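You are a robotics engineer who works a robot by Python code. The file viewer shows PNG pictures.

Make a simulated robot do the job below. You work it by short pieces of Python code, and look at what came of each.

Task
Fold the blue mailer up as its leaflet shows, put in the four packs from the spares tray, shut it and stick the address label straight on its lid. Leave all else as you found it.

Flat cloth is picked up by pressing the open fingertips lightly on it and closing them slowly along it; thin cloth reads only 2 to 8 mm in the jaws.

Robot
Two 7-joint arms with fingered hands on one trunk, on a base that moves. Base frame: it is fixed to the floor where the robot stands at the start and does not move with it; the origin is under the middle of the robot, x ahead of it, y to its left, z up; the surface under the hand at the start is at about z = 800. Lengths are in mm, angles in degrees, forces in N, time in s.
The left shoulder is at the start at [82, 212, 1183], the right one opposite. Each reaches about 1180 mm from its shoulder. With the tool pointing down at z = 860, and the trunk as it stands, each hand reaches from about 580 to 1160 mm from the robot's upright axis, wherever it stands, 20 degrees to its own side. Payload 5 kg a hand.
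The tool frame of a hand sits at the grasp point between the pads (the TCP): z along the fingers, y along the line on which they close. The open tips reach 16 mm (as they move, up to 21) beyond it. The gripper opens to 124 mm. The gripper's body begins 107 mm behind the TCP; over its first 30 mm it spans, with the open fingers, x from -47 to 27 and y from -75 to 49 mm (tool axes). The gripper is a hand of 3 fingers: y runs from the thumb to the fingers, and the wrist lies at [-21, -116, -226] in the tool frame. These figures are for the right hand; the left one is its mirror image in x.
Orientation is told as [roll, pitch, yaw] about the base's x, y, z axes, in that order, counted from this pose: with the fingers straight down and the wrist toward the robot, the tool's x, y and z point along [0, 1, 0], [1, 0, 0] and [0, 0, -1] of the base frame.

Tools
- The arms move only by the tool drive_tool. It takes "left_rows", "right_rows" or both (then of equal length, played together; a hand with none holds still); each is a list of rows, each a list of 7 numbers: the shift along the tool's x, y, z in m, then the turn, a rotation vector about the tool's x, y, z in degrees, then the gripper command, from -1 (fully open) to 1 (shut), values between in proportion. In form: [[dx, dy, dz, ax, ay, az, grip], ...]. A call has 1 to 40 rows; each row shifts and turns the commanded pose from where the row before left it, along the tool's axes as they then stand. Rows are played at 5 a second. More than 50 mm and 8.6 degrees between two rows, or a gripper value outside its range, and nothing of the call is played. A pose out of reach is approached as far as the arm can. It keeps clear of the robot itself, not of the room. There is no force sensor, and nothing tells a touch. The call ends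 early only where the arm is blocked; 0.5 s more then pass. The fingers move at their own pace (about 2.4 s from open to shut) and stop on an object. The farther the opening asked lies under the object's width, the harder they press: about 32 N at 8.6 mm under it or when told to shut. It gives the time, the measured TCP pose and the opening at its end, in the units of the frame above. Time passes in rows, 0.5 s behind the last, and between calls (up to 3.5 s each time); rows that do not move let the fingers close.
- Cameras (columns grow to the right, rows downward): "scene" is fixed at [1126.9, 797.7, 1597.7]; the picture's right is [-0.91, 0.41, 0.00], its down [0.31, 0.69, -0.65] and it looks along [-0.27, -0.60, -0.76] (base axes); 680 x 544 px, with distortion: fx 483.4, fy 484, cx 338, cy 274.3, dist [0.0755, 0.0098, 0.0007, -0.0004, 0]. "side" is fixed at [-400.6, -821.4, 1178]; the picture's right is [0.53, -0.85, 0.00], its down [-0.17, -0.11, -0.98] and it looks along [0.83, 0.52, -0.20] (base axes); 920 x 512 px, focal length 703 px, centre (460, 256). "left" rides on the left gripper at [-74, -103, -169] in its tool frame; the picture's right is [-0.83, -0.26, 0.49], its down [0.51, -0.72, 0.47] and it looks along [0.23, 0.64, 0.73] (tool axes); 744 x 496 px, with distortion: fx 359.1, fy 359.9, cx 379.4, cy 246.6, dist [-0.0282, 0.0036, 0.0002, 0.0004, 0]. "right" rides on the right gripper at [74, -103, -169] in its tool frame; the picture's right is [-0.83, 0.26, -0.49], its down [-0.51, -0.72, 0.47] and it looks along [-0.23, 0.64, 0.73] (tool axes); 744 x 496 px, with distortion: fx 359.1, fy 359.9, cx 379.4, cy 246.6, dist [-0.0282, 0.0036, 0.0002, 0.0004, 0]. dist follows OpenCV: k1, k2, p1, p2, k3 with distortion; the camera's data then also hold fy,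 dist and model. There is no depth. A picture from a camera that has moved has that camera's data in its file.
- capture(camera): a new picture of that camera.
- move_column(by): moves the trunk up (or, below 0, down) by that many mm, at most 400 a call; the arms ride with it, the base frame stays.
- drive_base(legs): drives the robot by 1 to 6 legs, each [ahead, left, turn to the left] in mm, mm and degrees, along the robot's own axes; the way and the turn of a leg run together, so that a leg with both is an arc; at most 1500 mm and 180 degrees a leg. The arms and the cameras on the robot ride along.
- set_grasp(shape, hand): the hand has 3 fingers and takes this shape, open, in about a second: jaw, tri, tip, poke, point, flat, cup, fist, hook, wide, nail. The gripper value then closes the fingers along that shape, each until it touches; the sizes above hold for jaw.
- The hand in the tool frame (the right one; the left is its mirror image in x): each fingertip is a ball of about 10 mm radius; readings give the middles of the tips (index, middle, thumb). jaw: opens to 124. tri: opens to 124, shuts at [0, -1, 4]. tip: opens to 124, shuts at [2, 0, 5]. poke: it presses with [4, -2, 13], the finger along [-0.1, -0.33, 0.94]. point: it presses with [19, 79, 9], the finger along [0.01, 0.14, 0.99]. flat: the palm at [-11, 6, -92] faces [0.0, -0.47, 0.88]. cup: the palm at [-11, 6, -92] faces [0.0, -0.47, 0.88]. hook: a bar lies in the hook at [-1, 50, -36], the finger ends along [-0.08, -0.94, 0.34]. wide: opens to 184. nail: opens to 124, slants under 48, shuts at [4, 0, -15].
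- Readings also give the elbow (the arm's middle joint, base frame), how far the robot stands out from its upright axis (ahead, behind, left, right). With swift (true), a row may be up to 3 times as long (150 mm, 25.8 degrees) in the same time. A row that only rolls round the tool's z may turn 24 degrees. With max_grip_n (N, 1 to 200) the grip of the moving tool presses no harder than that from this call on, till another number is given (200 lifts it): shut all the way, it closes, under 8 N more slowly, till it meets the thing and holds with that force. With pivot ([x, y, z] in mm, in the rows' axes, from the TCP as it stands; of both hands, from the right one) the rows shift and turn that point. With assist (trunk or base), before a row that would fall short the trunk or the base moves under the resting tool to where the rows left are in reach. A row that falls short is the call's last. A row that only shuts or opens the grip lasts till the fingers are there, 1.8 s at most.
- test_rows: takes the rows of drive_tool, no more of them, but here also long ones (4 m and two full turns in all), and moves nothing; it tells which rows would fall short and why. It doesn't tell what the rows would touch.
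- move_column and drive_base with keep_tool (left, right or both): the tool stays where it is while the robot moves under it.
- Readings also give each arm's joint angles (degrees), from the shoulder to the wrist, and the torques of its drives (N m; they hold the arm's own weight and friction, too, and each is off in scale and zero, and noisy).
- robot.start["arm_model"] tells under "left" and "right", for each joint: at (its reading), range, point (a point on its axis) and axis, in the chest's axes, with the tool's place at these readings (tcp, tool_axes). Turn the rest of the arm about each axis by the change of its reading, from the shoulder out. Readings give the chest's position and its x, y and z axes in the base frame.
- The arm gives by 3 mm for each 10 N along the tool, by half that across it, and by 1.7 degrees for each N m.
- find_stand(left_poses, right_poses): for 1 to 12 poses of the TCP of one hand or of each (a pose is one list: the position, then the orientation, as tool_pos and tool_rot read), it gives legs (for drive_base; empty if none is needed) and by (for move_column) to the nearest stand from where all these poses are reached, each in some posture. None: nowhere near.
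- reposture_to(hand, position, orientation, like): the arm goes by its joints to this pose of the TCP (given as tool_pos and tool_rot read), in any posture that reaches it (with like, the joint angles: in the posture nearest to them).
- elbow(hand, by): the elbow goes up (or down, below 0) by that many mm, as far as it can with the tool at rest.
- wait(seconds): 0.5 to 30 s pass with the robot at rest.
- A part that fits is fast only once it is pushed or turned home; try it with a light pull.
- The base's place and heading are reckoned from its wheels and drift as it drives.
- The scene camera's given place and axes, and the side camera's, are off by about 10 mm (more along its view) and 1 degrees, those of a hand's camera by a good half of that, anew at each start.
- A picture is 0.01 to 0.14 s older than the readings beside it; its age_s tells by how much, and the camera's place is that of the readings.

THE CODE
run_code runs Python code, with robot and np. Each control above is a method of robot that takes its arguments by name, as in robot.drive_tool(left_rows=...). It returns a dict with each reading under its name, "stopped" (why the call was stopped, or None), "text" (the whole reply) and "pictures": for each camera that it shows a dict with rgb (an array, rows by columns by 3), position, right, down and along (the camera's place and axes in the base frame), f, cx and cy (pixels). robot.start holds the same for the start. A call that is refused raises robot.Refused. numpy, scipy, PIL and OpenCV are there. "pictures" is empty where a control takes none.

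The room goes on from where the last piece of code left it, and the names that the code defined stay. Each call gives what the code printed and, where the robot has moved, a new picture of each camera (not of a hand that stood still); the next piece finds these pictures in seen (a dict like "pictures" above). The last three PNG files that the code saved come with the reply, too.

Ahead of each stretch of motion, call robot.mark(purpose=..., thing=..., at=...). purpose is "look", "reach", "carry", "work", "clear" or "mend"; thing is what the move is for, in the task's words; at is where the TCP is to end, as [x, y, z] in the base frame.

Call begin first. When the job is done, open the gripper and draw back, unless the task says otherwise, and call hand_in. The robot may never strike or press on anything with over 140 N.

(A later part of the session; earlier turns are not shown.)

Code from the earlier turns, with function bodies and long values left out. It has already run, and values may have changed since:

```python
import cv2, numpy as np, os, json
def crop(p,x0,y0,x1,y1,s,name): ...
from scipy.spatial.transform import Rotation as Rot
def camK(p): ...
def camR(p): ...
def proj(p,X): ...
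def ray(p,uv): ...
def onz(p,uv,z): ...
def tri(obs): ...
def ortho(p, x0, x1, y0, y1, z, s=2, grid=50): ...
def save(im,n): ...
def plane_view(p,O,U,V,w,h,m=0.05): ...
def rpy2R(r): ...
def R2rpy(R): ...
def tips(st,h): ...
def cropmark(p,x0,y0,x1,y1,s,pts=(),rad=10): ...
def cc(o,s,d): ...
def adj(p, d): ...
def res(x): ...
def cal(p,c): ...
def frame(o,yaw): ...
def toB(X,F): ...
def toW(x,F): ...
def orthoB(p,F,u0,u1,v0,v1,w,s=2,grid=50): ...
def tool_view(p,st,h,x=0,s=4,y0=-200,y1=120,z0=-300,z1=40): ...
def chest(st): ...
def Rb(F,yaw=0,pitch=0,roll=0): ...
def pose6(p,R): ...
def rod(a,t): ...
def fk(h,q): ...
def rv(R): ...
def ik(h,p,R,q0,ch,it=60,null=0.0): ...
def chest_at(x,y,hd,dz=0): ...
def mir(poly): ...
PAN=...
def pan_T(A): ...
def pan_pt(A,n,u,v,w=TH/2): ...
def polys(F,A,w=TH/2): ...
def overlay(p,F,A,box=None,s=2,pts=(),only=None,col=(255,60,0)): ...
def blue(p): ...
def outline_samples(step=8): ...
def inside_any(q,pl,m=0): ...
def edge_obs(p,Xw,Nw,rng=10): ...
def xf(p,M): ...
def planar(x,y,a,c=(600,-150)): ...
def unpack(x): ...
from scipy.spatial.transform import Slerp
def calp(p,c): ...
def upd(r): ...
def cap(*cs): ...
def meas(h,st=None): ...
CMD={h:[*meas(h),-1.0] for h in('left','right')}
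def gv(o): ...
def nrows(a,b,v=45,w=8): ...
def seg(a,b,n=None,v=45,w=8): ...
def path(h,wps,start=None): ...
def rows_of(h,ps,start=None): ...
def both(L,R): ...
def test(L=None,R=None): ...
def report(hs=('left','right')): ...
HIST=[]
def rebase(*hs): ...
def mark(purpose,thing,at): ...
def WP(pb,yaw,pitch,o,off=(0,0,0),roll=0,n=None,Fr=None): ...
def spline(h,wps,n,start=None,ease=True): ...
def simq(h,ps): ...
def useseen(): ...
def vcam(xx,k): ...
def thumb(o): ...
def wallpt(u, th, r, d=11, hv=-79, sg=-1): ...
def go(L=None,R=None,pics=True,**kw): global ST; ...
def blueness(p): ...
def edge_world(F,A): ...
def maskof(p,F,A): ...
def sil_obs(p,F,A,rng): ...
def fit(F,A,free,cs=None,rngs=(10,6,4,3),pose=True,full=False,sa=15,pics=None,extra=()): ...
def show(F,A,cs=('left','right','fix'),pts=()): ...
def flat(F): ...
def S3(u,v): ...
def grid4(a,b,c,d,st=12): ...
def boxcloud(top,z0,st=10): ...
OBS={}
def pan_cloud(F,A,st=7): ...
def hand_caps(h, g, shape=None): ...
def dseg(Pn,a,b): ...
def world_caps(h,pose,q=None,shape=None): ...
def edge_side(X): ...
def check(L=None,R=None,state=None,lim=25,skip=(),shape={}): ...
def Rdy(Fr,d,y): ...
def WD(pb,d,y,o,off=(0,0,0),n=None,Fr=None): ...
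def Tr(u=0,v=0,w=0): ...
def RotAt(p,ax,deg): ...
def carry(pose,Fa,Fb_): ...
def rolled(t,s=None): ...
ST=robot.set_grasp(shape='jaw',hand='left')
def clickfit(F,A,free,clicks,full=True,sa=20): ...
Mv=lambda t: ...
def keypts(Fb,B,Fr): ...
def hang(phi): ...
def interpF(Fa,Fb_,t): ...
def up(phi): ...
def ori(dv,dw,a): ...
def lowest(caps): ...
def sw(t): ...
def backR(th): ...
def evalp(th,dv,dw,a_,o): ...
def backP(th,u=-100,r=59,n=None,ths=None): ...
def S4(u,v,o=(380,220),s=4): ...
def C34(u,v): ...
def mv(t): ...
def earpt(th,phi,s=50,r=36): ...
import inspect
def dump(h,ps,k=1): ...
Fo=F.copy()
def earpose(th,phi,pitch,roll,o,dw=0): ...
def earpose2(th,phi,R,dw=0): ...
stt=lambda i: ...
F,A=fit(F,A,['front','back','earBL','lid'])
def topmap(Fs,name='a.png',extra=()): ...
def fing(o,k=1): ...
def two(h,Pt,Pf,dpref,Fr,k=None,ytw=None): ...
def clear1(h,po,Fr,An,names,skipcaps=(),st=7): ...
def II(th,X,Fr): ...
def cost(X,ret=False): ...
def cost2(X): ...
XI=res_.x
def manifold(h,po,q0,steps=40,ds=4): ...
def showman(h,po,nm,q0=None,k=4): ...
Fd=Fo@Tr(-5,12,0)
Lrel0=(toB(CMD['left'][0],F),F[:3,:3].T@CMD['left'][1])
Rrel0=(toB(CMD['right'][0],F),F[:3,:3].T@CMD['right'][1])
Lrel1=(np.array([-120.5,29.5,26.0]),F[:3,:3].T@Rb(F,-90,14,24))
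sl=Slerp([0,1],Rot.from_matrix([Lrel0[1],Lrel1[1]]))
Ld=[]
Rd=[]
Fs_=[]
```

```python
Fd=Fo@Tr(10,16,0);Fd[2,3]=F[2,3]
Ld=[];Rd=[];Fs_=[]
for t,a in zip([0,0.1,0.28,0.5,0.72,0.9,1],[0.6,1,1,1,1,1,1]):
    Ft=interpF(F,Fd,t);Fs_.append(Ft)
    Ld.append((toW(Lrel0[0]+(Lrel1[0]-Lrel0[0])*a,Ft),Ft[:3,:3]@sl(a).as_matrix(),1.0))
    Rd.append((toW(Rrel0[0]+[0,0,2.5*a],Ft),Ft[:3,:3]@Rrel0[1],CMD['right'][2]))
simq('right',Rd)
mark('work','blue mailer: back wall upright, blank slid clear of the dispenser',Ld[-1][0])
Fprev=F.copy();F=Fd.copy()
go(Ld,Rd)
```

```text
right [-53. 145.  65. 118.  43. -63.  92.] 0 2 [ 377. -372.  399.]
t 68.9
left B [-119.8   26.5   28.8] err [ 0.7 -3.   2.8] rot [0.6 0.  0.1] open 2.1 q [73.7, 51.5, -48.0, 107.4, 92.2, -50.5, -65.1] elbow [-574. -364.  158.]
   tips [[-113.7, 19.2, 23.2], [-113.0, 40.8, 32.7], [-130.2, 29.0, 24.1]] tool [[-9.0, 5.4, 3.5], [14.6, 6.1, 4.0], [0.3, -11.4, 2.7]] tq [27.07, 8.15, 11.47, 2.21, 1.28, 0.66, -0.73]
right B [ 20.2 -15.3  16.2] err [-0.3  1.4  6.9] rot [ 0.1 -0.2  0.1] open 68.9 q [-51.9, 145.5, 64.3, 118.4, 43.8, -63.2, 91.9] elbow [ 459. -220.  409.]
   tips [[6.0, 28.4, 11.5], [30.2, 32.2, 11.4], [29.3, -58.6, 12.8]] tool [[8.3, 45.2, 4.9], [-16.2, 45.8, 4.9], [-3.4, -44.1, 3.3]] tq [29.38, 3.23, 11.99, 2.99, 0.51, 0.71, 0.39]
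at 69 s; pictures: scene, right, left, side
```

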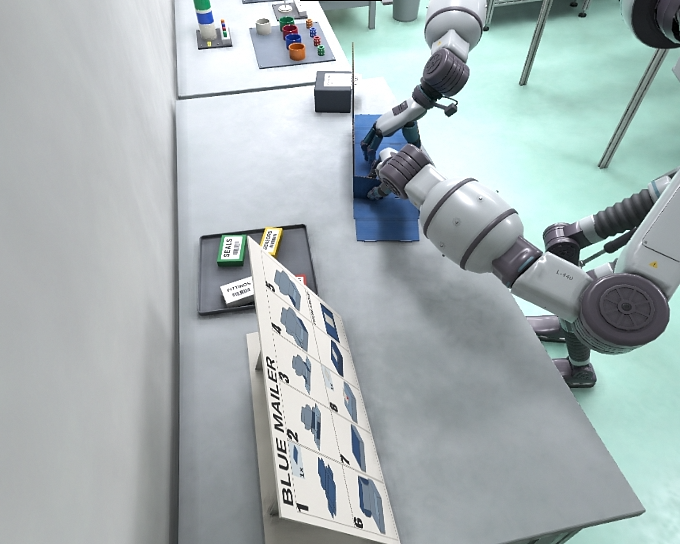

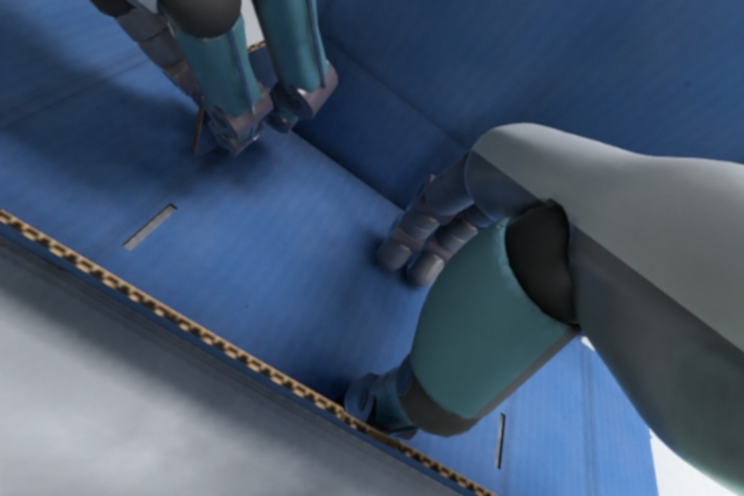

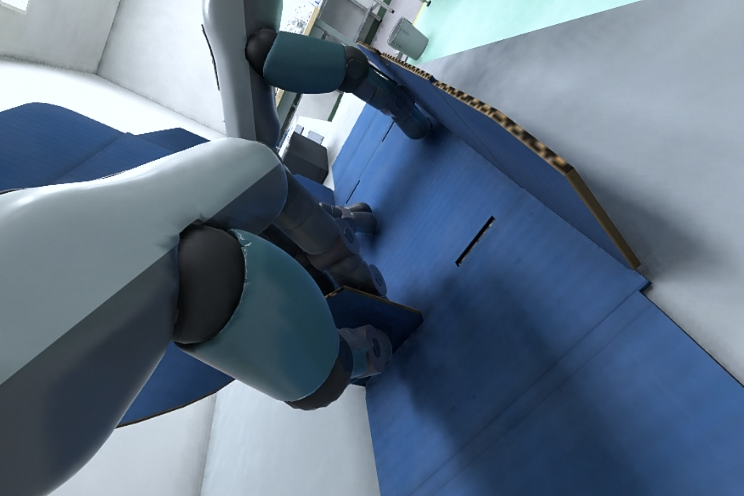

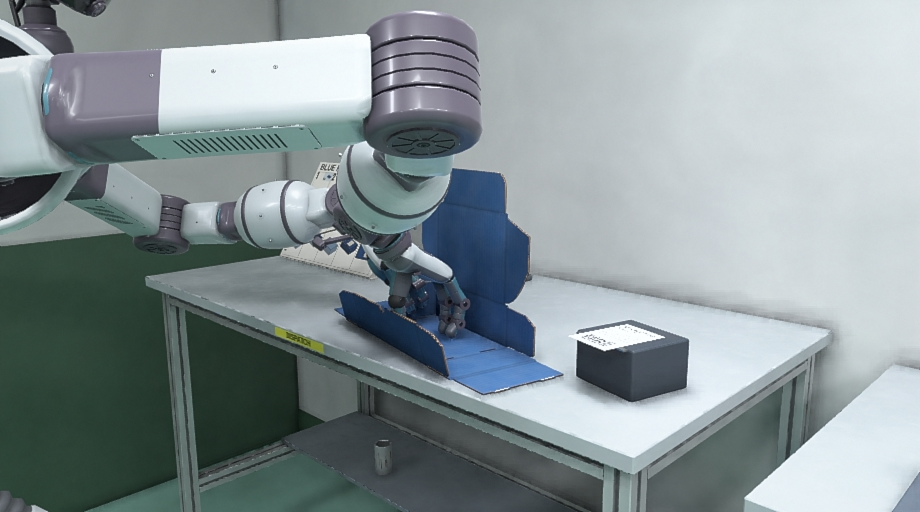

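```python
useseen()
A.update(back=89,earBL=88,lid=0)
F,A=fit(F,A,['front','back','lid'])
show(F,A);report()
```

```text
fit shift [ 4.9  4.6 -0.  -0.  -0.5  3.7] {'front': (np.float64(77.7), 16), 'back': (np.float64(91.3), 74), 'lid': (np.float64(-3.0), 51)} n [268, 116, 51, 4] mad 0.91
left B [-122.8   29.9   30. ] err [ 0.5 -3.   2.8] rot [ 0.6 -0.   0.1] open 2.1 q [73.7, 51.5, -48.0, 107.4, 92.2, -50.5, -65.1] elbow [-600. -331.  163.]
   tips [[-117.3, 22.3, 24.3], [-115.0, 43.8, 33.8], [-133.1, 33.1, 25.3]] tool [[-9.0, 5.4, 3.5], [14.6, 6.1, 4.0], [0.3, -11.4, 2.7]] tq [27.07, 8.15, 11.47, 2.21, 1.28, 0.66, -0.73]
right B [ 14.1 -20.8  16.1] err [-0.1  1.4  6.9] rot [ 0.1 -0.2  0.1] open 68.9 q [-51.9, 145.5, 64.3, 118.4, 43.8, -63.2, 91.9] elbow [ 442. -253.  405.]
   tips [[2.7, 23.7, 11.5], [27.1, 26.0, 11.2], [20.4, -64.6, 12.6]] tool [[8.3, 45.2, 4.9], [-16.2, 45.8, 4.9], [-3.4, -44.1, 3.3]] tq [29.38, 3.23, 11.99, 2.99, 0.51, 0.71, 0.39]
at 69 s; pictures: a.png, b.png, c.png
```

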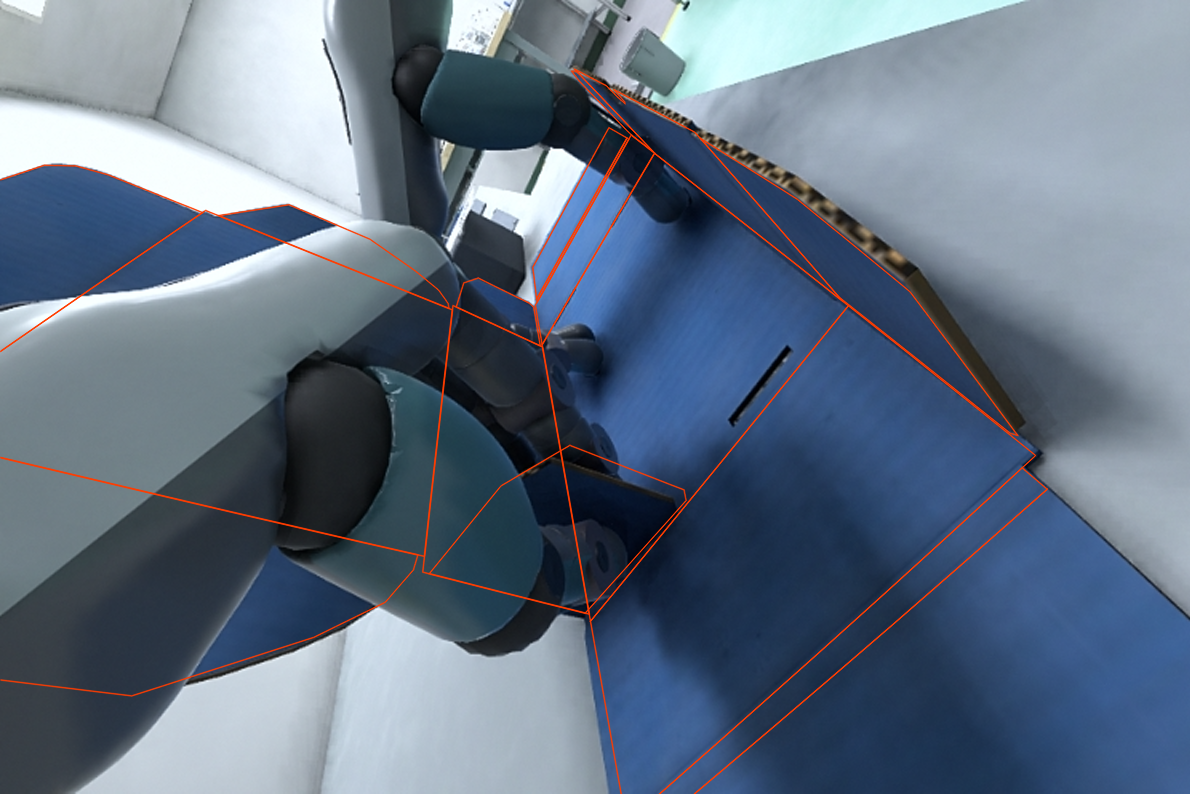

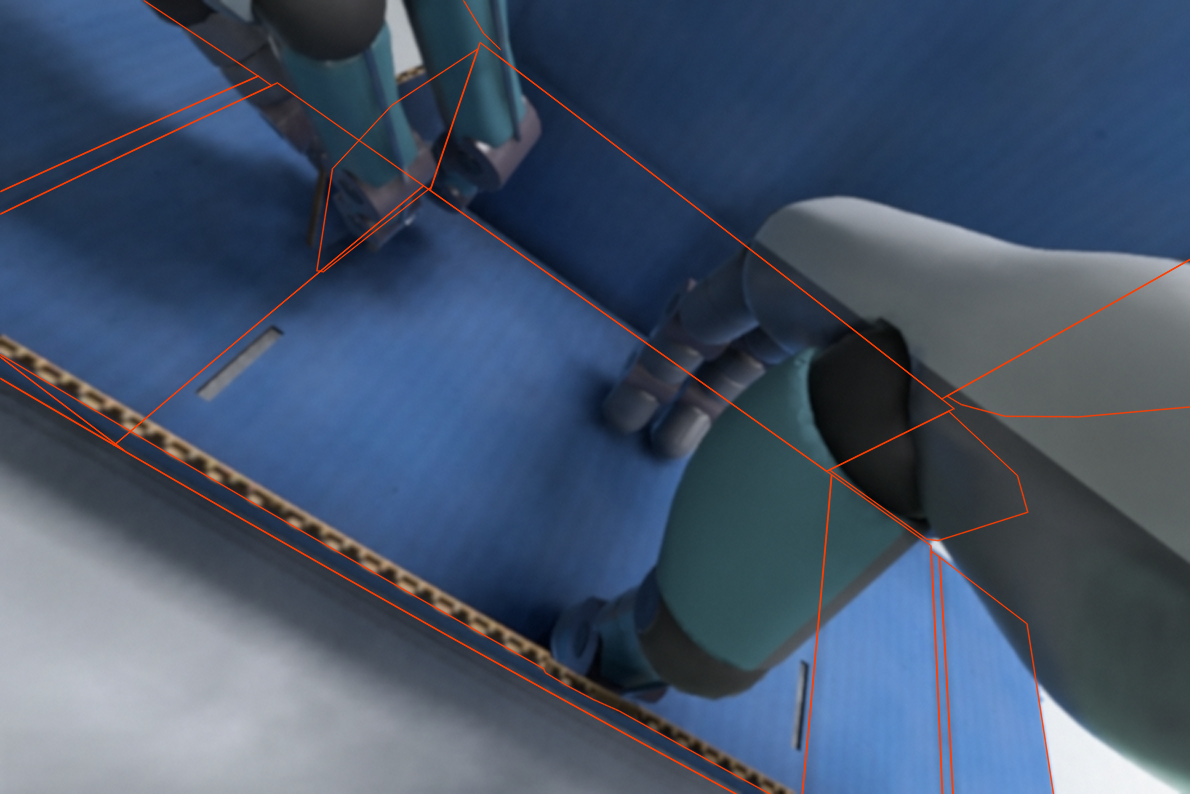

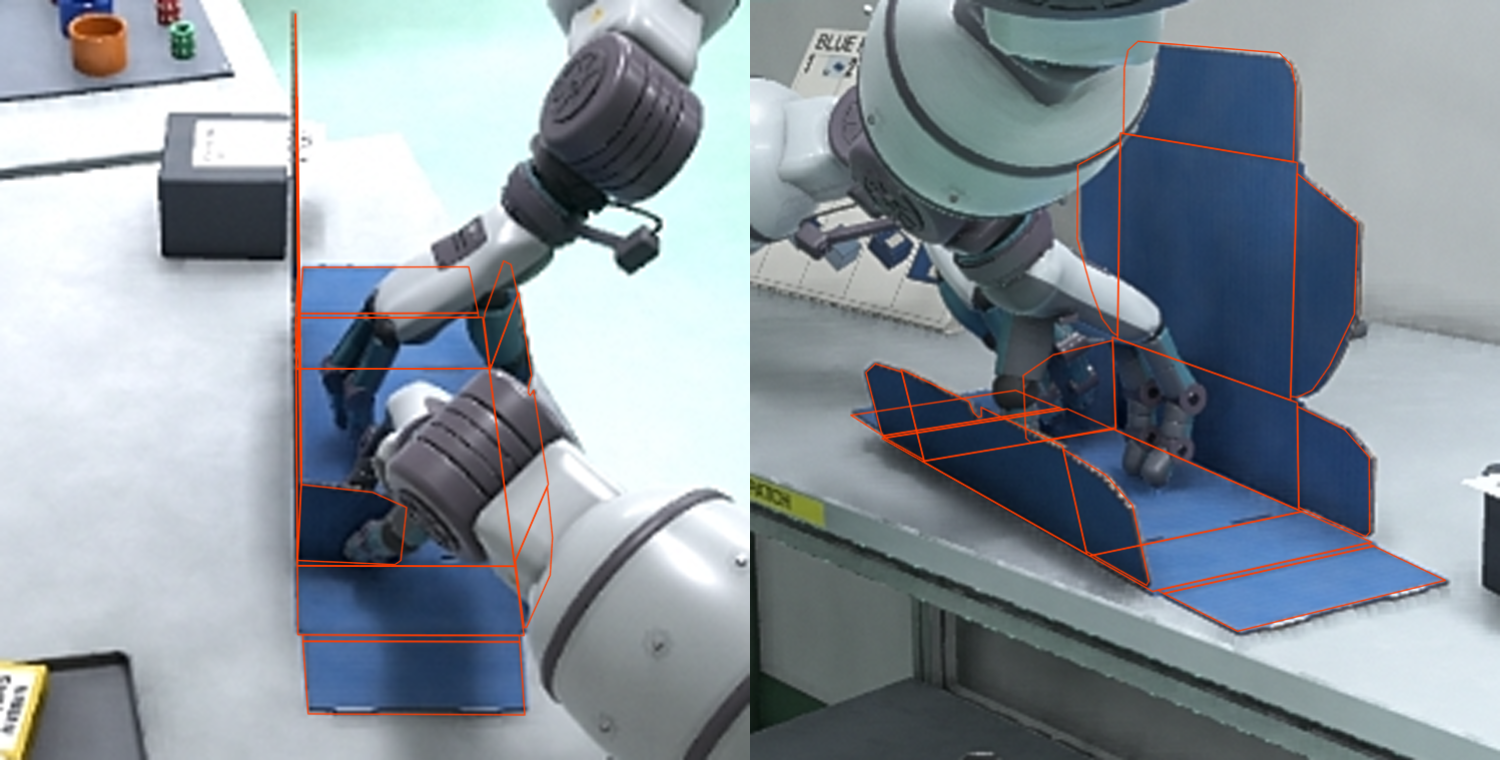

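```python
def level(Fx):
    y_=np.arctan2(Fx[1,0],Fx[0,0]);M=np.eye(4);M[:3,:3]=Rot.from_euler('z',y_).as_matrix();M[:3,3]=[Fx[0,3],Fx[1,3],801.9];return M
F=level(F);A.update(back=88,lid=0,earBL=85)
def jpath(h,qa,qb,n=12):
    cp_,cR_=chest(ST);out=[]
    for t in np.linspace(0,1,n+1):
        q=np.array(qa)+(np.array(qb)-qa)*t;pp,RR,pts,axs=fk(h,q);out.append((cp_+cR_@pp,cR_@RR,q))
    return out
def qend(h,ps,q=None):
    q=ST[h+'_joint angles'] if q is None else q;ch=chest(ST)
    for p,R,g in ps: q,e,m,el=ik(h,p,R,q,ch)
    return q
i88=II(88,XI,F)
for S_,E_ in (((170,-110,175),(260,-70,160)),((230,-150,175),(260,-90,160)),((280,-170,175),(280,-110,160))):
    Sp=WP(S_,25,20,90);Ep=(toW(E_,F),i88[1],gv(100))
    Ro=spline('right',[WP((16,-8,45),18,0,64),WP((30,-20,125),20,5,70),Sp],8)
    qa=qend('right',Ro)
    for qb,e,m,el in manifold('right',Ep,[96,60,-92,96,11,19,110])[::4]:
        jp=jpath('right',qa,qb);Pp=np.array([toB(a[0],F) for a in jp])
        print(S_,np.round(qa),np.round(qb),'m',round(m),'elw',round(toB(el,F)[2]),'dev',round(dseg(Pp,Pp[0],Pp[-1]) if 0 else max(dseg(Pp[i:i+1],Pp[0],Pp[-1]) for i in range(len(Pp)))),'mid',np.round(Pp[6]),'minw',round(Pp[:,2].min()),'dq',round(abs(qb-qa).max()))
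```

```text
(170, -110, 175) [-36. 106.  61. 139.  41. -39.  60.] [ 44.  52.  -4. 105. -60.  57. 172.] m 0 elw 94 dev 183 mid [341. -71. 324.] minw 160 dq 112
(170, -110, 175) [-36. 106.  61. 139.  41. -39.  60.] [ 48.  63. -18. 105. -46.  47. 163.] m 9 elw 171 dev 150 mid [328. -53. 292.] minw 160 dq 103
(170, -110, 175) [-36. 106.  61. 139.  41. -39.  60.] [ 60.  72. -37. 105. -30.  41. 151.] m 21 elw 242 dev 122 mid [322. -45. 262.] minw 160 dq 98
(170, -110, 175) [-36. 106.  61. 139.  41. -39.  60.] [ 77.  76. -58. 105. -18.  38. 141.] m 31 elw 289 dev 106 mid [324. -46. 241.] minw 160 dq 119
(170, -110, 175) [-36. 106.  61. 139.  41. -39.  60.] [ 96.  78. -81. 105.  -8.  37. 133.] m 39 elw 323 dev 97 mid [329. -50. 224.] minw 160 dq 142
(170, -110, 175) [-36. 106.  61. 139.  41. -39.  60.] [ 115.   78. -103.  105.    1.   37.  126.] m 39 elw 354 dev 88 mid [332. -55. 208.] minw 160 dq 164
(170, -110, 175) [-36. 106.  61. 139.  41. -39.  60.] [ 134.   76. -125.  105.   11.   37.  117.] m 22 elw 388 dev 75 mid [327. -61. 189.] minw 160 dq 186
(170, -110, 175) [-36. 106.  61. 139.  41. -39.  60.] [ 150.   71. -146.  105.   24.   39.  107.] m 1 elw 433 dev 57 mid [306. -68. 163.] minw 151 dq 207
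(230, -150, 175) [-32.  93.  58. 141.  52. -36.  43.] [ 41.  53.  -2. 108. -60.  57. 172.] m 0 elw 95 dev 178 mid [335. -92. 321.] minw 160 dq 129
(230, -150, 175) [-32.  93.  58. 141.  52. -36.  43.] [ 45.  66. -16. 108. -43.  45. 160.] m 12 elw 187 dev 138 mid [317. -70. 284.] minw 160 dq 118
(230, -150, 175) [-32.  93.  58. 141.  52. -36.  43.] [ 57.  75. -35. 108. -27.  40. 148.] m 24 elw 256 dev 107 mid [303. -62. 254.] minw 160 dq 106
(230, -150, 175) [-32.  93.  58. 141.  52. -36.  43.] [ 74.  79. -57. 108. -16.  37. 139.] m 33 elw 298 dev 88 mid [295. -61. 235.] minw 160 dq 115
(230, -150, 175) [-32.  93.  58. 141.  52. -36.  43.] [ 94.  80. -80. 108.  -8.  36. 132.] m 36 elw 328 dev 74 mid [290. -62. 221.] minw 160 dq 137
(230, -150, 175) [-32.  93.  58. 141.  52. -36.  43.] [ 114.   80. -102.  108.    0.   36.  126.] m 36 elw 354 dev 60 mid [283. -64. 209.] minw 160 dq 160
(230, -150, 175) [-32.  93.  58. 141.  52. -36.  43.] [ 134.   78. -125.  108.    9.   37.  119.] m 22 elw 383 dev 43 mid [270. -66. 195.] minw 160 dq 183
(230, -150, 175) [-32.  93.  58. 141.  52. -36.  43.] [ 151.   74. -146.  108.   21.   38.  109.] m 1 elw 424 dev 58 mid [245. -71. 176.] minw 160 dq 204
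(280, -170, 175) [-30.  84.  58. 140.  65. -36.  25.] [ 37.  51.   5. 108. -60.  60. 172.] m 0 elw 84 dev 191 mid [ 362. -104.  335.] minw 160 dq 147
(280, -170, 175) [-30.  84.  58. 140.  65. -36.  25.] [ 37.  64.  -6. 108. -45.  49. 162.] m 10 elw 170 dev 155 mid [342. -79. 298.] minw 160 dq 137
(280, -170, 175) [-30.  84.  58. 140.  65. -36.  25.] [ 45.  75. -23. 108. -28.  42. 148.] m 24 elw 252 dev 119 mid [320. -66. 263.] minw 160 dq 123
(280, -170, 175) [-30.  84.  58. 140.  65. -36.  25.] [ 62.  81. -44. 108. -16.  40. 138.] m 34 elw 299 dev 98 mid [303. -61. 242.] minw 160 dq 113
(280, -170, 175) [-30.  84.  58. 140.  65. -36.  25.] [ 82.  83. -67. 108.  -9.  39. 133.] m 36 elw 326 dev 87 mid [289. -60. 230.] minw 160 dq 125
(280, -170, 175) [-30.  84.  58. 140.  65. -36.  25.] [103.  83. -90. 108.  -3.  39. 128.] m 36 elw 346 dev 80 mid [277. -59. 221.] minw 160 dq 148
(280, -170, 175) [-30.  84.  58. 140.  65. -36.  25.] [ 124.   83. -113.  108.    2.   38.  123.] m 34 elw 366 dev 77 mid [263. -59. 212.] minw 160 dq 171
(280, -170, 175) [-30.  84.  58. 140.  65. -36.  25.] [ 144.   81. -136.  108.    9.   39.  117.] m 11 elw 392 dev 80 mid [244. -59. 200.] minw 160 dq 194
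at 69 s; pictures: none, as the robot has not moved
```

```python
Sp=WP((160,-100,170),28,18,96);Ep=(toW((262,-35,150),F),i88[1],gv(96))
Ro=spline('right',[WP((15,-12,40),18,0,66),WP((24,-16,118),20,3,76),Sp],8)
dump(0,Ro);check(None,Ro,(F,dict(A,front=88)))
qa=qend('right',Ro)
for qb,e,m,el in manifold('right',Ep,[96,60,-92,96,11,19,110])[::2]:
    if 65<qb[0]<90:
        jp=jpath('right',qa,qb);Pp=np.array([toB(a[0],F) for a in jp]);qR=qb
        print(np.round(qa),np.round(qb),'m',round(m),'elw',round(toB(el,F)[2]),'dev',round(max(dseg(Pp[i:i+1],Pp[0],Pp[-1]) for i in range(len(Pp)))),np.round(Pp[::3]).tolist())
ob=dict(OBS);ob.update(pan_cloud(F,A))
print(min((dseg(cl,a,b)-r,nm,on) for p,Rr,q in jp for nm,a,b,r in world_caps('right',(p,Rr,gv(96)),q) for on,cl in ob.items()))
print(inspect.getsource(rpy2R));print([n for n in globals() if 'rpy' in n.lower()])
```

```text
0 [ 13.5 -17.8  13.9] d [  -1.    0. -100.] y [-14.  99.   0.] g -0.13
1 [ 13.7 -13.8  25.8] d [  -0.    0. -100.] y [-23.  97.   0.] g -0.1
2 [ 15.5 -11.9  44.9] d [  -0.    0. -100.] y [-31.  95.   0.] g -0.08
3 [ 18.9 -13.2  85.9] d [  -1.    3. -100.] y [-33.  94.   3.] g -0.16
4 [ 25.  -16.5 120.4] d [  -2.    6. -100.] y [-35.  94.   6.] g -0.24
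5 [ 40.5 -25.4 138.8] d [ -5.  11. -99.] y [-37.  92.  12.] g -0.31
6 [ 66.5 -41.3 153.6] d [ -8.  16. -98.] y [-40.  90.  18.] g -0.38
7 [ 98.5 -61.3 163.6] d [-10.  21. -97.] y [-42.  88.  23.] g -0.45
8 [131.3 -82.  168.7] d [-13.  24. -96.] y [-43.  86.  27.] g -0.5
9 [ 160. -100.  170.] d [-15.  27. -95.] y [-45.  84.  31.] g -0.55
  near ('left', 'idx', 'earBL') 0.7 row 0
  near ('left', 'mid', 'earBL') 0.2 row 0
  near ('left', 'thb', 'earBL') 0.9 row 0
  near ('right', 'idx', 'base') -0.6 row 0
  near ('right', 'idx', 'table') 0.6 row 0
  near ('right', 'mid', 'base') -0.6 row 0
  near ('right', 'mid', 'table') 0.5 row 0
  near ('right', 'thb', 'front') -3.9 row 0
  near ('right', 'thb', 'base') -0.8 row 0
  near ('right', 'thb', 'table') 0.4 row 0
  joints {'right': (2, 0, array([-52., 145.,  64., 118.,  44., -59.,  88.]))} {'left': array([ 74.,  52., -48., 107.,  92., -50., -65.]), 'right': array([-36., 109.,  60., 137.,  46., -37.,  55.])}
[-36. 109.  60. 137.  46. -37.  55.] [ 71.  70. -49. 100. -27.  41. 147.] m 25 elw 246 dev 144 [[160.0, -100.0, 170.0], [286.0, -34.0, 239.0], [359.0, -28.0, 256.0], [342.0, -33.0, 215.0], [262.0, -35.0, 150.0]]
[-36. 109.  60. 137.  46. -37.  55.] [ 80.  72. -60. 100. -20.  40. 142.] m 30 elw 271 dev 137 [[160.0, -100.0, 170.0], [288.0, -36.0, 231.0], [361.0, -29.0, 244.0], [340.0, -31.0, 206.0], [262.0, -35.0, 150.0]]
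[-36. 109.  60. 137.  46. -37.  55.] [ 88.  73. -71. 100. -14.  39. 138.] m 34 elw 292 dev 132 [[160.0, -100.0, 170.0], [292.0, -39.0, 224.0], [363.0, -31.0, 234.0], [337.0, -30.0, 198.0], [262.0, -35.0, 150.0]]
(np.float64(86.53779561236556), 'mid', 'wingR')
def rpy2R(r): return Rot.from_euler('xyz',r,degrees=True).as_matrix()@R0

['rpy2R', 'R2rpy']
at 69 s; pictures: none, as the robot has not moved
```

```python
mark('reach','blue mailer: right end of the back wall',Ep[0])
ok=go(None,Ro)
if ok:
    try:
        ST=robot.reposture_to(hand='right',position=[float(a) for a in Ep[0]],orientation=[float(a) for a in R2rpy(Ep[1])],like=[float(a) for a in qR]);HIST.append(ST)
        CMD['right']=[Ep[0],Ep[1],CMD['right'][2]];print(ST['t'],ST['stopped']);report()
    except robot.Refused as e: print('refused',e)
```

```text
t 72.1
left B [-121.8   30.1   28.5] err [ 1.7 -2.9  2.4] rot [ 0.5 -0.1 -0.2] open 2.0 q [74.5, 51.7, -48.9, 107.2, 92.7, -50.1, -65.3] elbow [-604. -329.  161.]
   tips [[-118.5, 21.2, 22.3], [-114.0, 43.9, 32.4], [-133.7, 30.8, 22.3]] tool [[-10.5, 3.3, 2.9], [14.6, 6.1, 4.0], [-2.7, -12.9, 2.5]] tq [26.4, 8.76, 10.86, 2.01, 1.46, 0.13, -0.64]
right B [157.8 -98.5 170.7] err [-2.2  1.5  0.7] rot [-0.   0.1 -0. ] open 93.3 q [-36.1, 108.6, 60.8, 136.7, 46.0, -36.7, 55.3] elbow [ 614. -508.  427.]
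   tips [[124.2, -53.2, 182.9], [145.3, -42.2, 183.9], [183.2, -145.7, 150.0]] tool [[8.5, 56.8, 5.6], [-15.3, 57.0, 4.6], [-0.3, -57.4, 3.1]] tq [22.6, 8.91, 16.43, 0.33, -0.66, 0.98, 0.39]
80.5 None
left B [-122.8   30.2   27.6] err [ 0.8 -2.8  1.5] rot [ 0.3 -0.1 -0. ] open 2.9 q [74.5, 51.7, -49.0, 107.2, 92.8, -50.2, -65.2] elbow [-603. -332.  158.]
   tips [[-117.8, 24.7, 22.3], [-115.0, 44.0, 31.4], [-134.7, 33.1, 22.9]] tool [[-6.9, 4.5, 3.9], [14.6, 6.1, 4.0], [0.0, -13.0, 2.1]] tq [27.27, 9.53, 12.16, 1.56, 0.77, 0.87, -0.8]
right B [261.9 -34.4 149.4] err [-0.1  0.6 -0.6] rot [ 0.1  0.  -0.2] open 93.4 q [86.9, 73.3, -69.0, 100.0, -15.1, 38.5, 138.4] elbow [ 612. -538.  289.]
   tips [[238.5, 12.9, 175.6], [249.7, 24.4, 156.5], [274.6, -85.3, 126.0]] tool [[8.7, 58.0, 4.8], [-16.2, 58.1, 4.3], [-0.3, -57.4, 3.1]] tq [26.08, 16.43, 18.41, 4.27, 1.19, 0.03, 0.24]
at 81 s; pictures: scene, right, side
```

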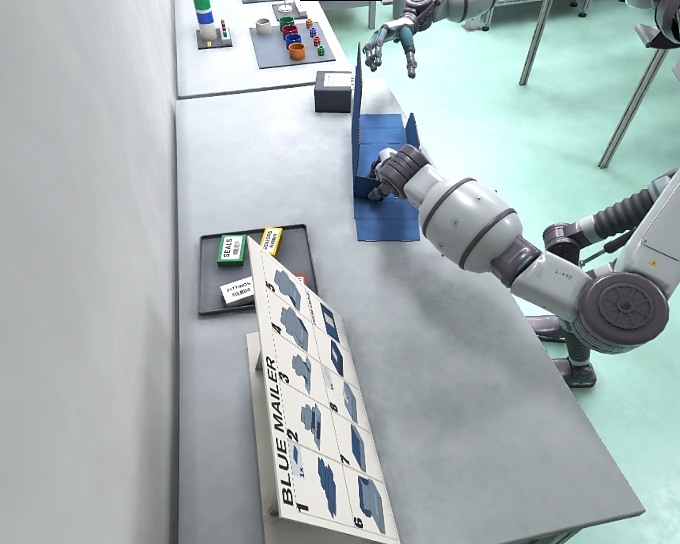

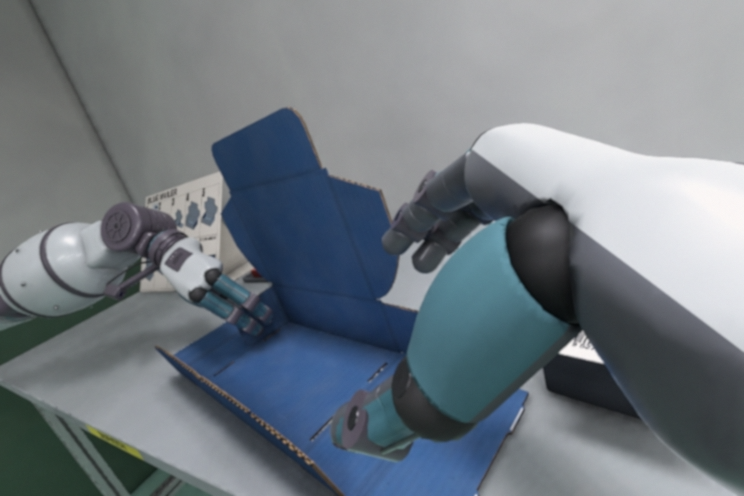

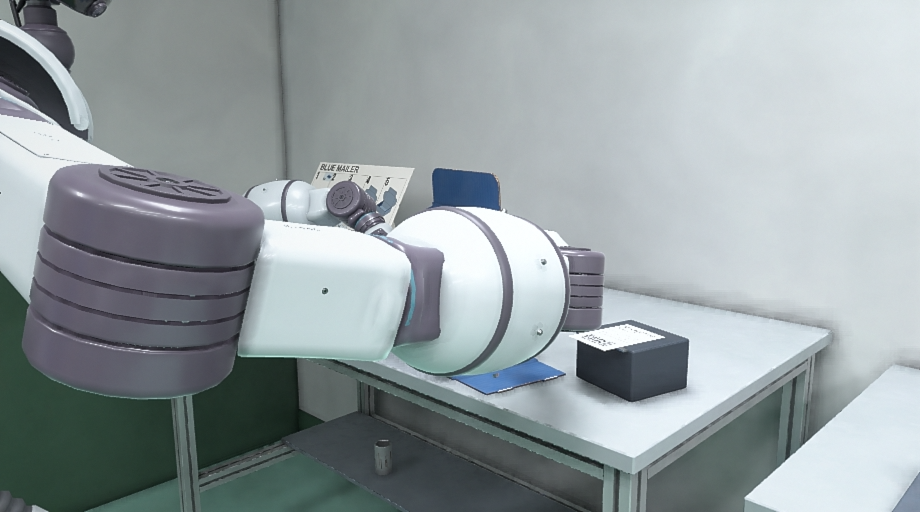

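```python
cap()
A.update(front=88)
F,A=fit(F,A,['front','back','lid']);F=level(F)
show(F,A);report()
```

```text
fit shift [ 3.2  1.8  0.   0.  -0.4  0.9] {'front': (np.float64(79.8), 25), 'back': (np.float64(87.7), 74), 'lid': (np.float64(0.2), 49)} n [307, 22, 46, 16] mad 0.22
left B [-125.5   30.3   27.6] err [ 0.7 -2.8  1.5] rot [ 0.3 -0.1 -0. ] open 2.9 q [74.5, 51.7, -49.0, 107.2, 92.8, -50.2, -65.2] elbow [-611. -325.  158.]
   tips [[-120.7, 24.7, 22.3], [-117.5, 44.0, 31.4], [-137.4, 33.4, 22.9]] tool [[-6.9, 4.5, 3.9], [14.6, 6.1, 4.0], [0.0, -13.0, 2.1]] tq [27.27, 9.53, 12.16, 1.56, 0.77, 0.87, -0.8]
right B [258.1 -40.  149.4] err [-0.1  0.6 -0.6] rot [ 0.1 -0.  -0.2] open 93.4 q [86.9, 73.3, -69.0, 100.0, -15.1, 38.5, 138.4] elbow [ 600. -549.  289.]
   tips [[235.5, 7.6, 175.6], [246.8, 19.0, 156.5], [270.1, -91.1, 126.0]] tool [[8.7, 58.0, 4.8], [-16.2, 58.1, 4.3], [-0.3, -57.4, 3.1]] tq [26.08, 16.43, 18.41, 4.27, 1.19, 0.03, 0.24]
at 81 s; pictures: a.png, b.png, c.png
```

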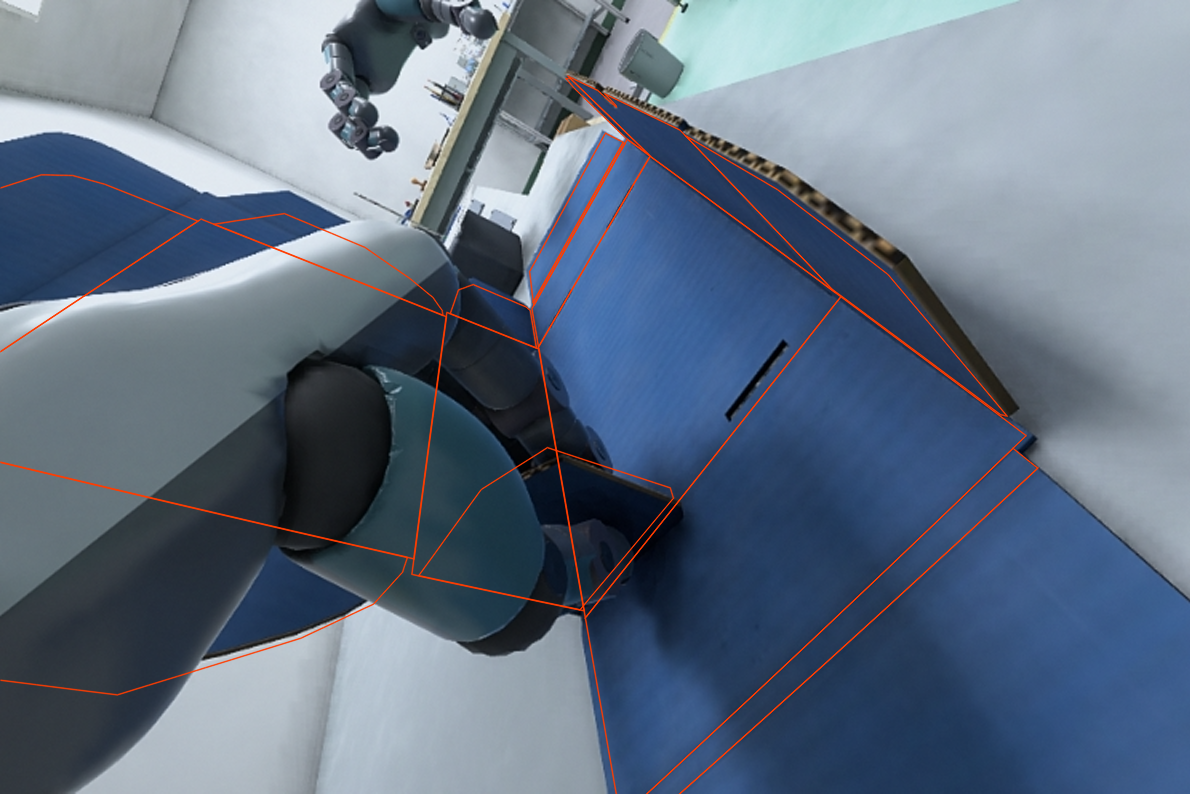

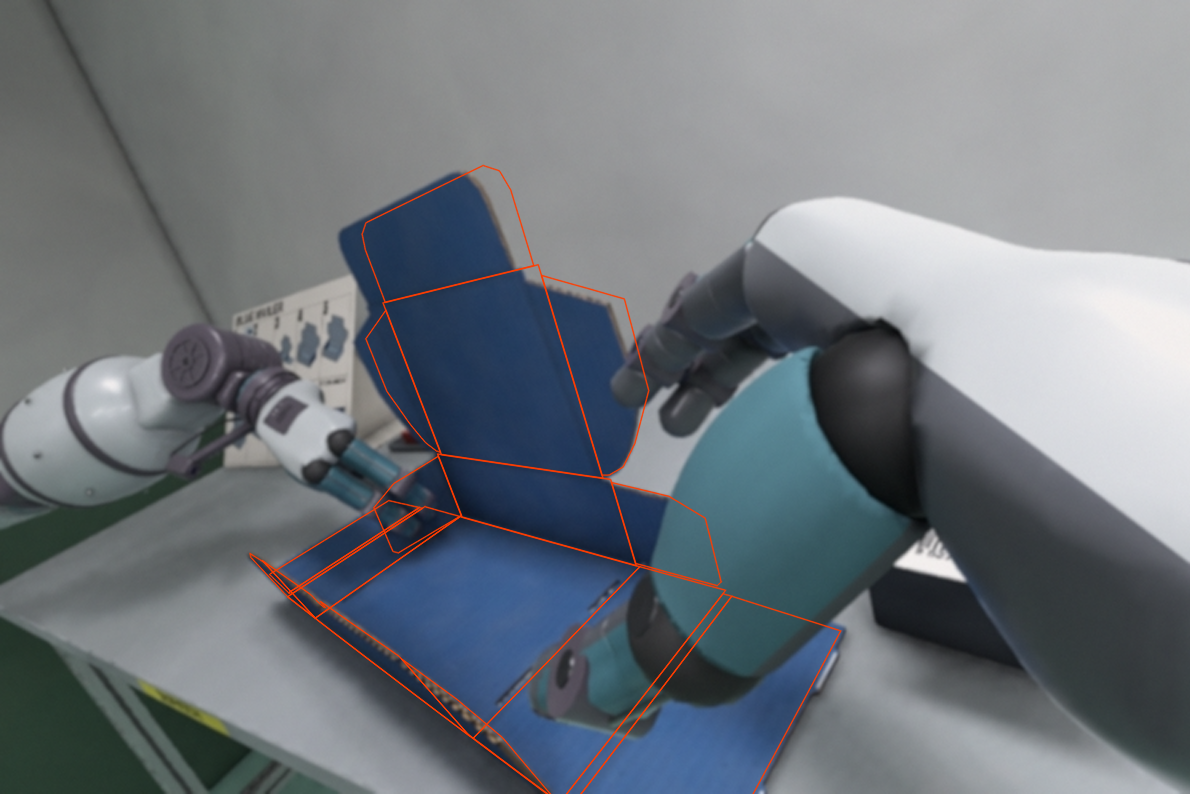

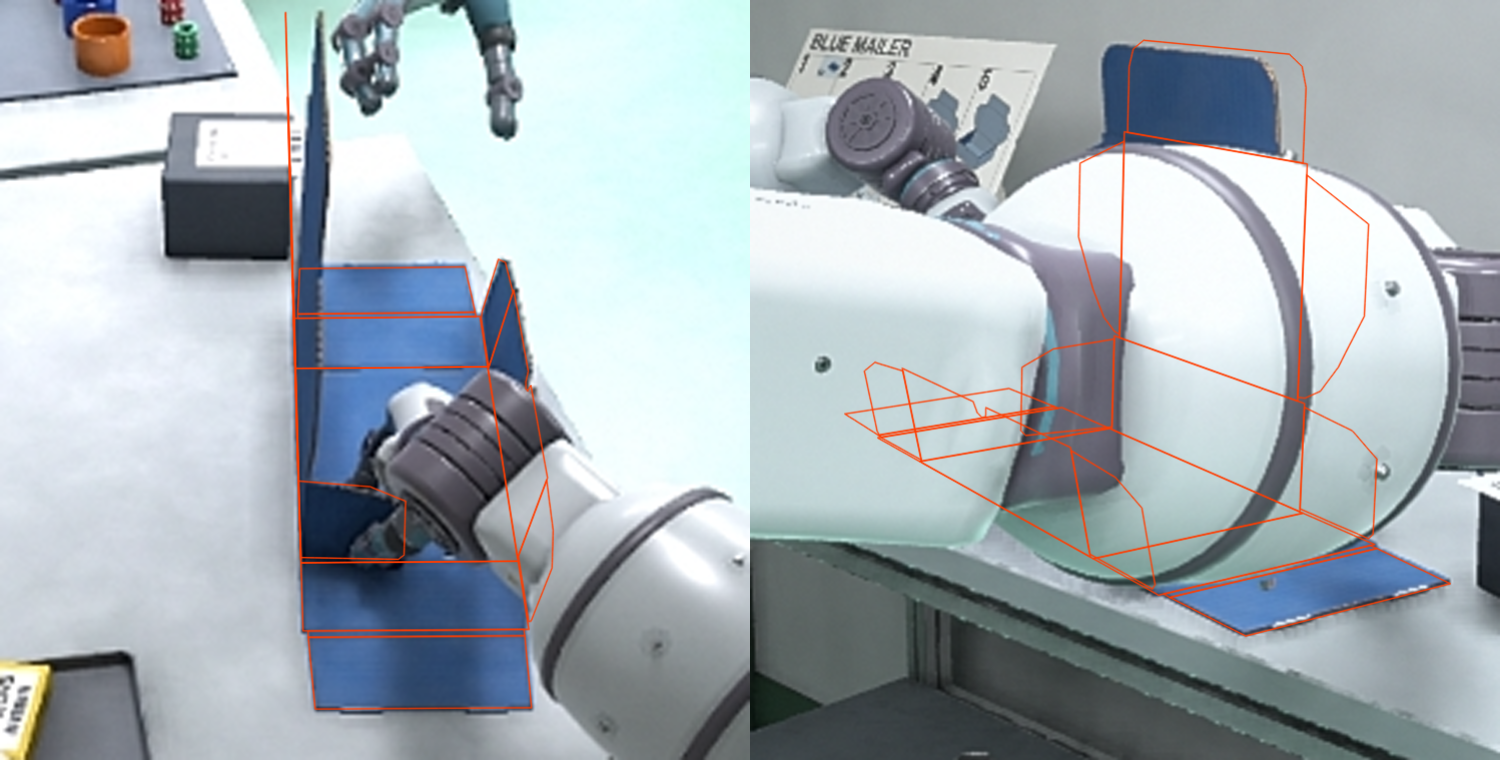

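```python
A.update(back=91.5,lid=1,earBL=81,front=80)
F,A=fit(F,A,['front','back','lid'],cs=['right','scene','side'],rngs=(6,4,3));F=level(F)
def shift(po,d,Fr=None,o=None):
    Fr=F if Fr is None else Fr
    return (po[0]+Fr[:3,:3]@np.array(d,float),po[1],po[2] if o is None else gv(o))
XI=np.array([119,8,97,44,29,39.])
i91=II(91.5,XI,F);o91=62*(1-i91[2]);print(o91)
pre1=shift(i91,(112,0,74),o=96);pre2=shift(i91,(80,6,54),o=96);pre3=shift(i91,(8,2,12),o=96)
Ra=spline('right',[shift(i91,(130,-35,92),o=96),pre1,pre2,pre3],7)
Ra+=[shift(i91,(0,0,1),o=o91+14),shift(i91,(0,0,-3),o=o91+5),shift(i91,(0,0,-6),o=o91)]
dump(0,Ra);check(None,Ra,(F,A));test(None,Ra)
show(F,A)
```

```text
fit shift [-1.5  0.1 -0.  -0.  -0.  -0.1] {'front': (np.float64(80.0), 14), 'back': (np.float64(87.9), 74), 'lid': (np.float64(6.0), 53)} n [76, 332, 54] mad 0.33
74.21149483633378
0 [253.8 -18.1 140.6] d [-86.  -3. -50.] y [-25.  89.  38.] g -0.55
1 [243.6  10.3 127.7] d [-86.  -3. -50.] y [-25.  89.  38.] g -0.55
2 [227.8  42.6 112.5] d [-86.  -3. -50.] y [-25.  89.  38.] g -0.55
3 [202.1  57.1  93.1] d [-86.  -3. -50.] y [-25.  89.  38.] g -0.55
4 [169.   58.2  73.6] d [-86.  -3. -50.] y [-25.  89.  38.] g -0.55
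5 [140.6  56.8  57. ] d [-86.  -3. -50.] y [-25.  89.  38.] g -0.55
6 [118.9  53.4  44.8] d [-86.  -3. -50.] y [-25.  89.  38.] g -0.55
7 [110.9  51.4  33.8] d [-86.  -3. -50.] y [-25.  89.  38.] g -0.42
8 [110.9  51.4  29.8] d [-86.  -3. -50.] y [-25.  89.  38.] g -0.28
9 [110.9  51.4  26.8] d [-86.  -3. -50.] y [-25.  89.  38.] g -0.2
  near ('left', 'idx', 'earBL') 3.1 row 0
  near ('left', 'mid', 'earBL') 1.4 row 0
  near ('left', 'thb', 'earBL') -1.1 row 0
  near ('right', 'palm', 'label') 16.7 row 4
  near ('right', 'flange', 'label') 7.3 row 5
  near ('right', 'idx', 'wingR') 7.1 row 7
  near ('right', 'wrist', 'label') 13.5 row 9
  near ('right', 'idx', 'back') -1.3 row 9
  near ('right', 'thb', 'base') -3.9 row 9
  near ('right', 'thb', 'sideR') -3.9 row 9
  near ('right', 'thb', 'table') -3.1 row 9
  near ('right', 'wrist', 'table') 10.8 row 9
  near ('right', 'palm', 'earBR') 5.6 row 9
  joints {'right': (33, 2, array([ 89.,  62., -71.,  89., -18.,  39., 139.]))} {'left': array([ 74.,  52., -49., 107.,  93., -50., -65.]), 'right': array([ 84.,  52., -72.,  89., -20.,  28., 134.])}
10 rows: every row is in reach
right fingertips at the last pose, as now bent (base frame): [[623.0, -266.0, 855.0], [628.0, -282.0, 837.0], [518.0, -256.0, 805.0]]
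at 81 s; pictures: scene, side, a.png, b.png, c.png
```

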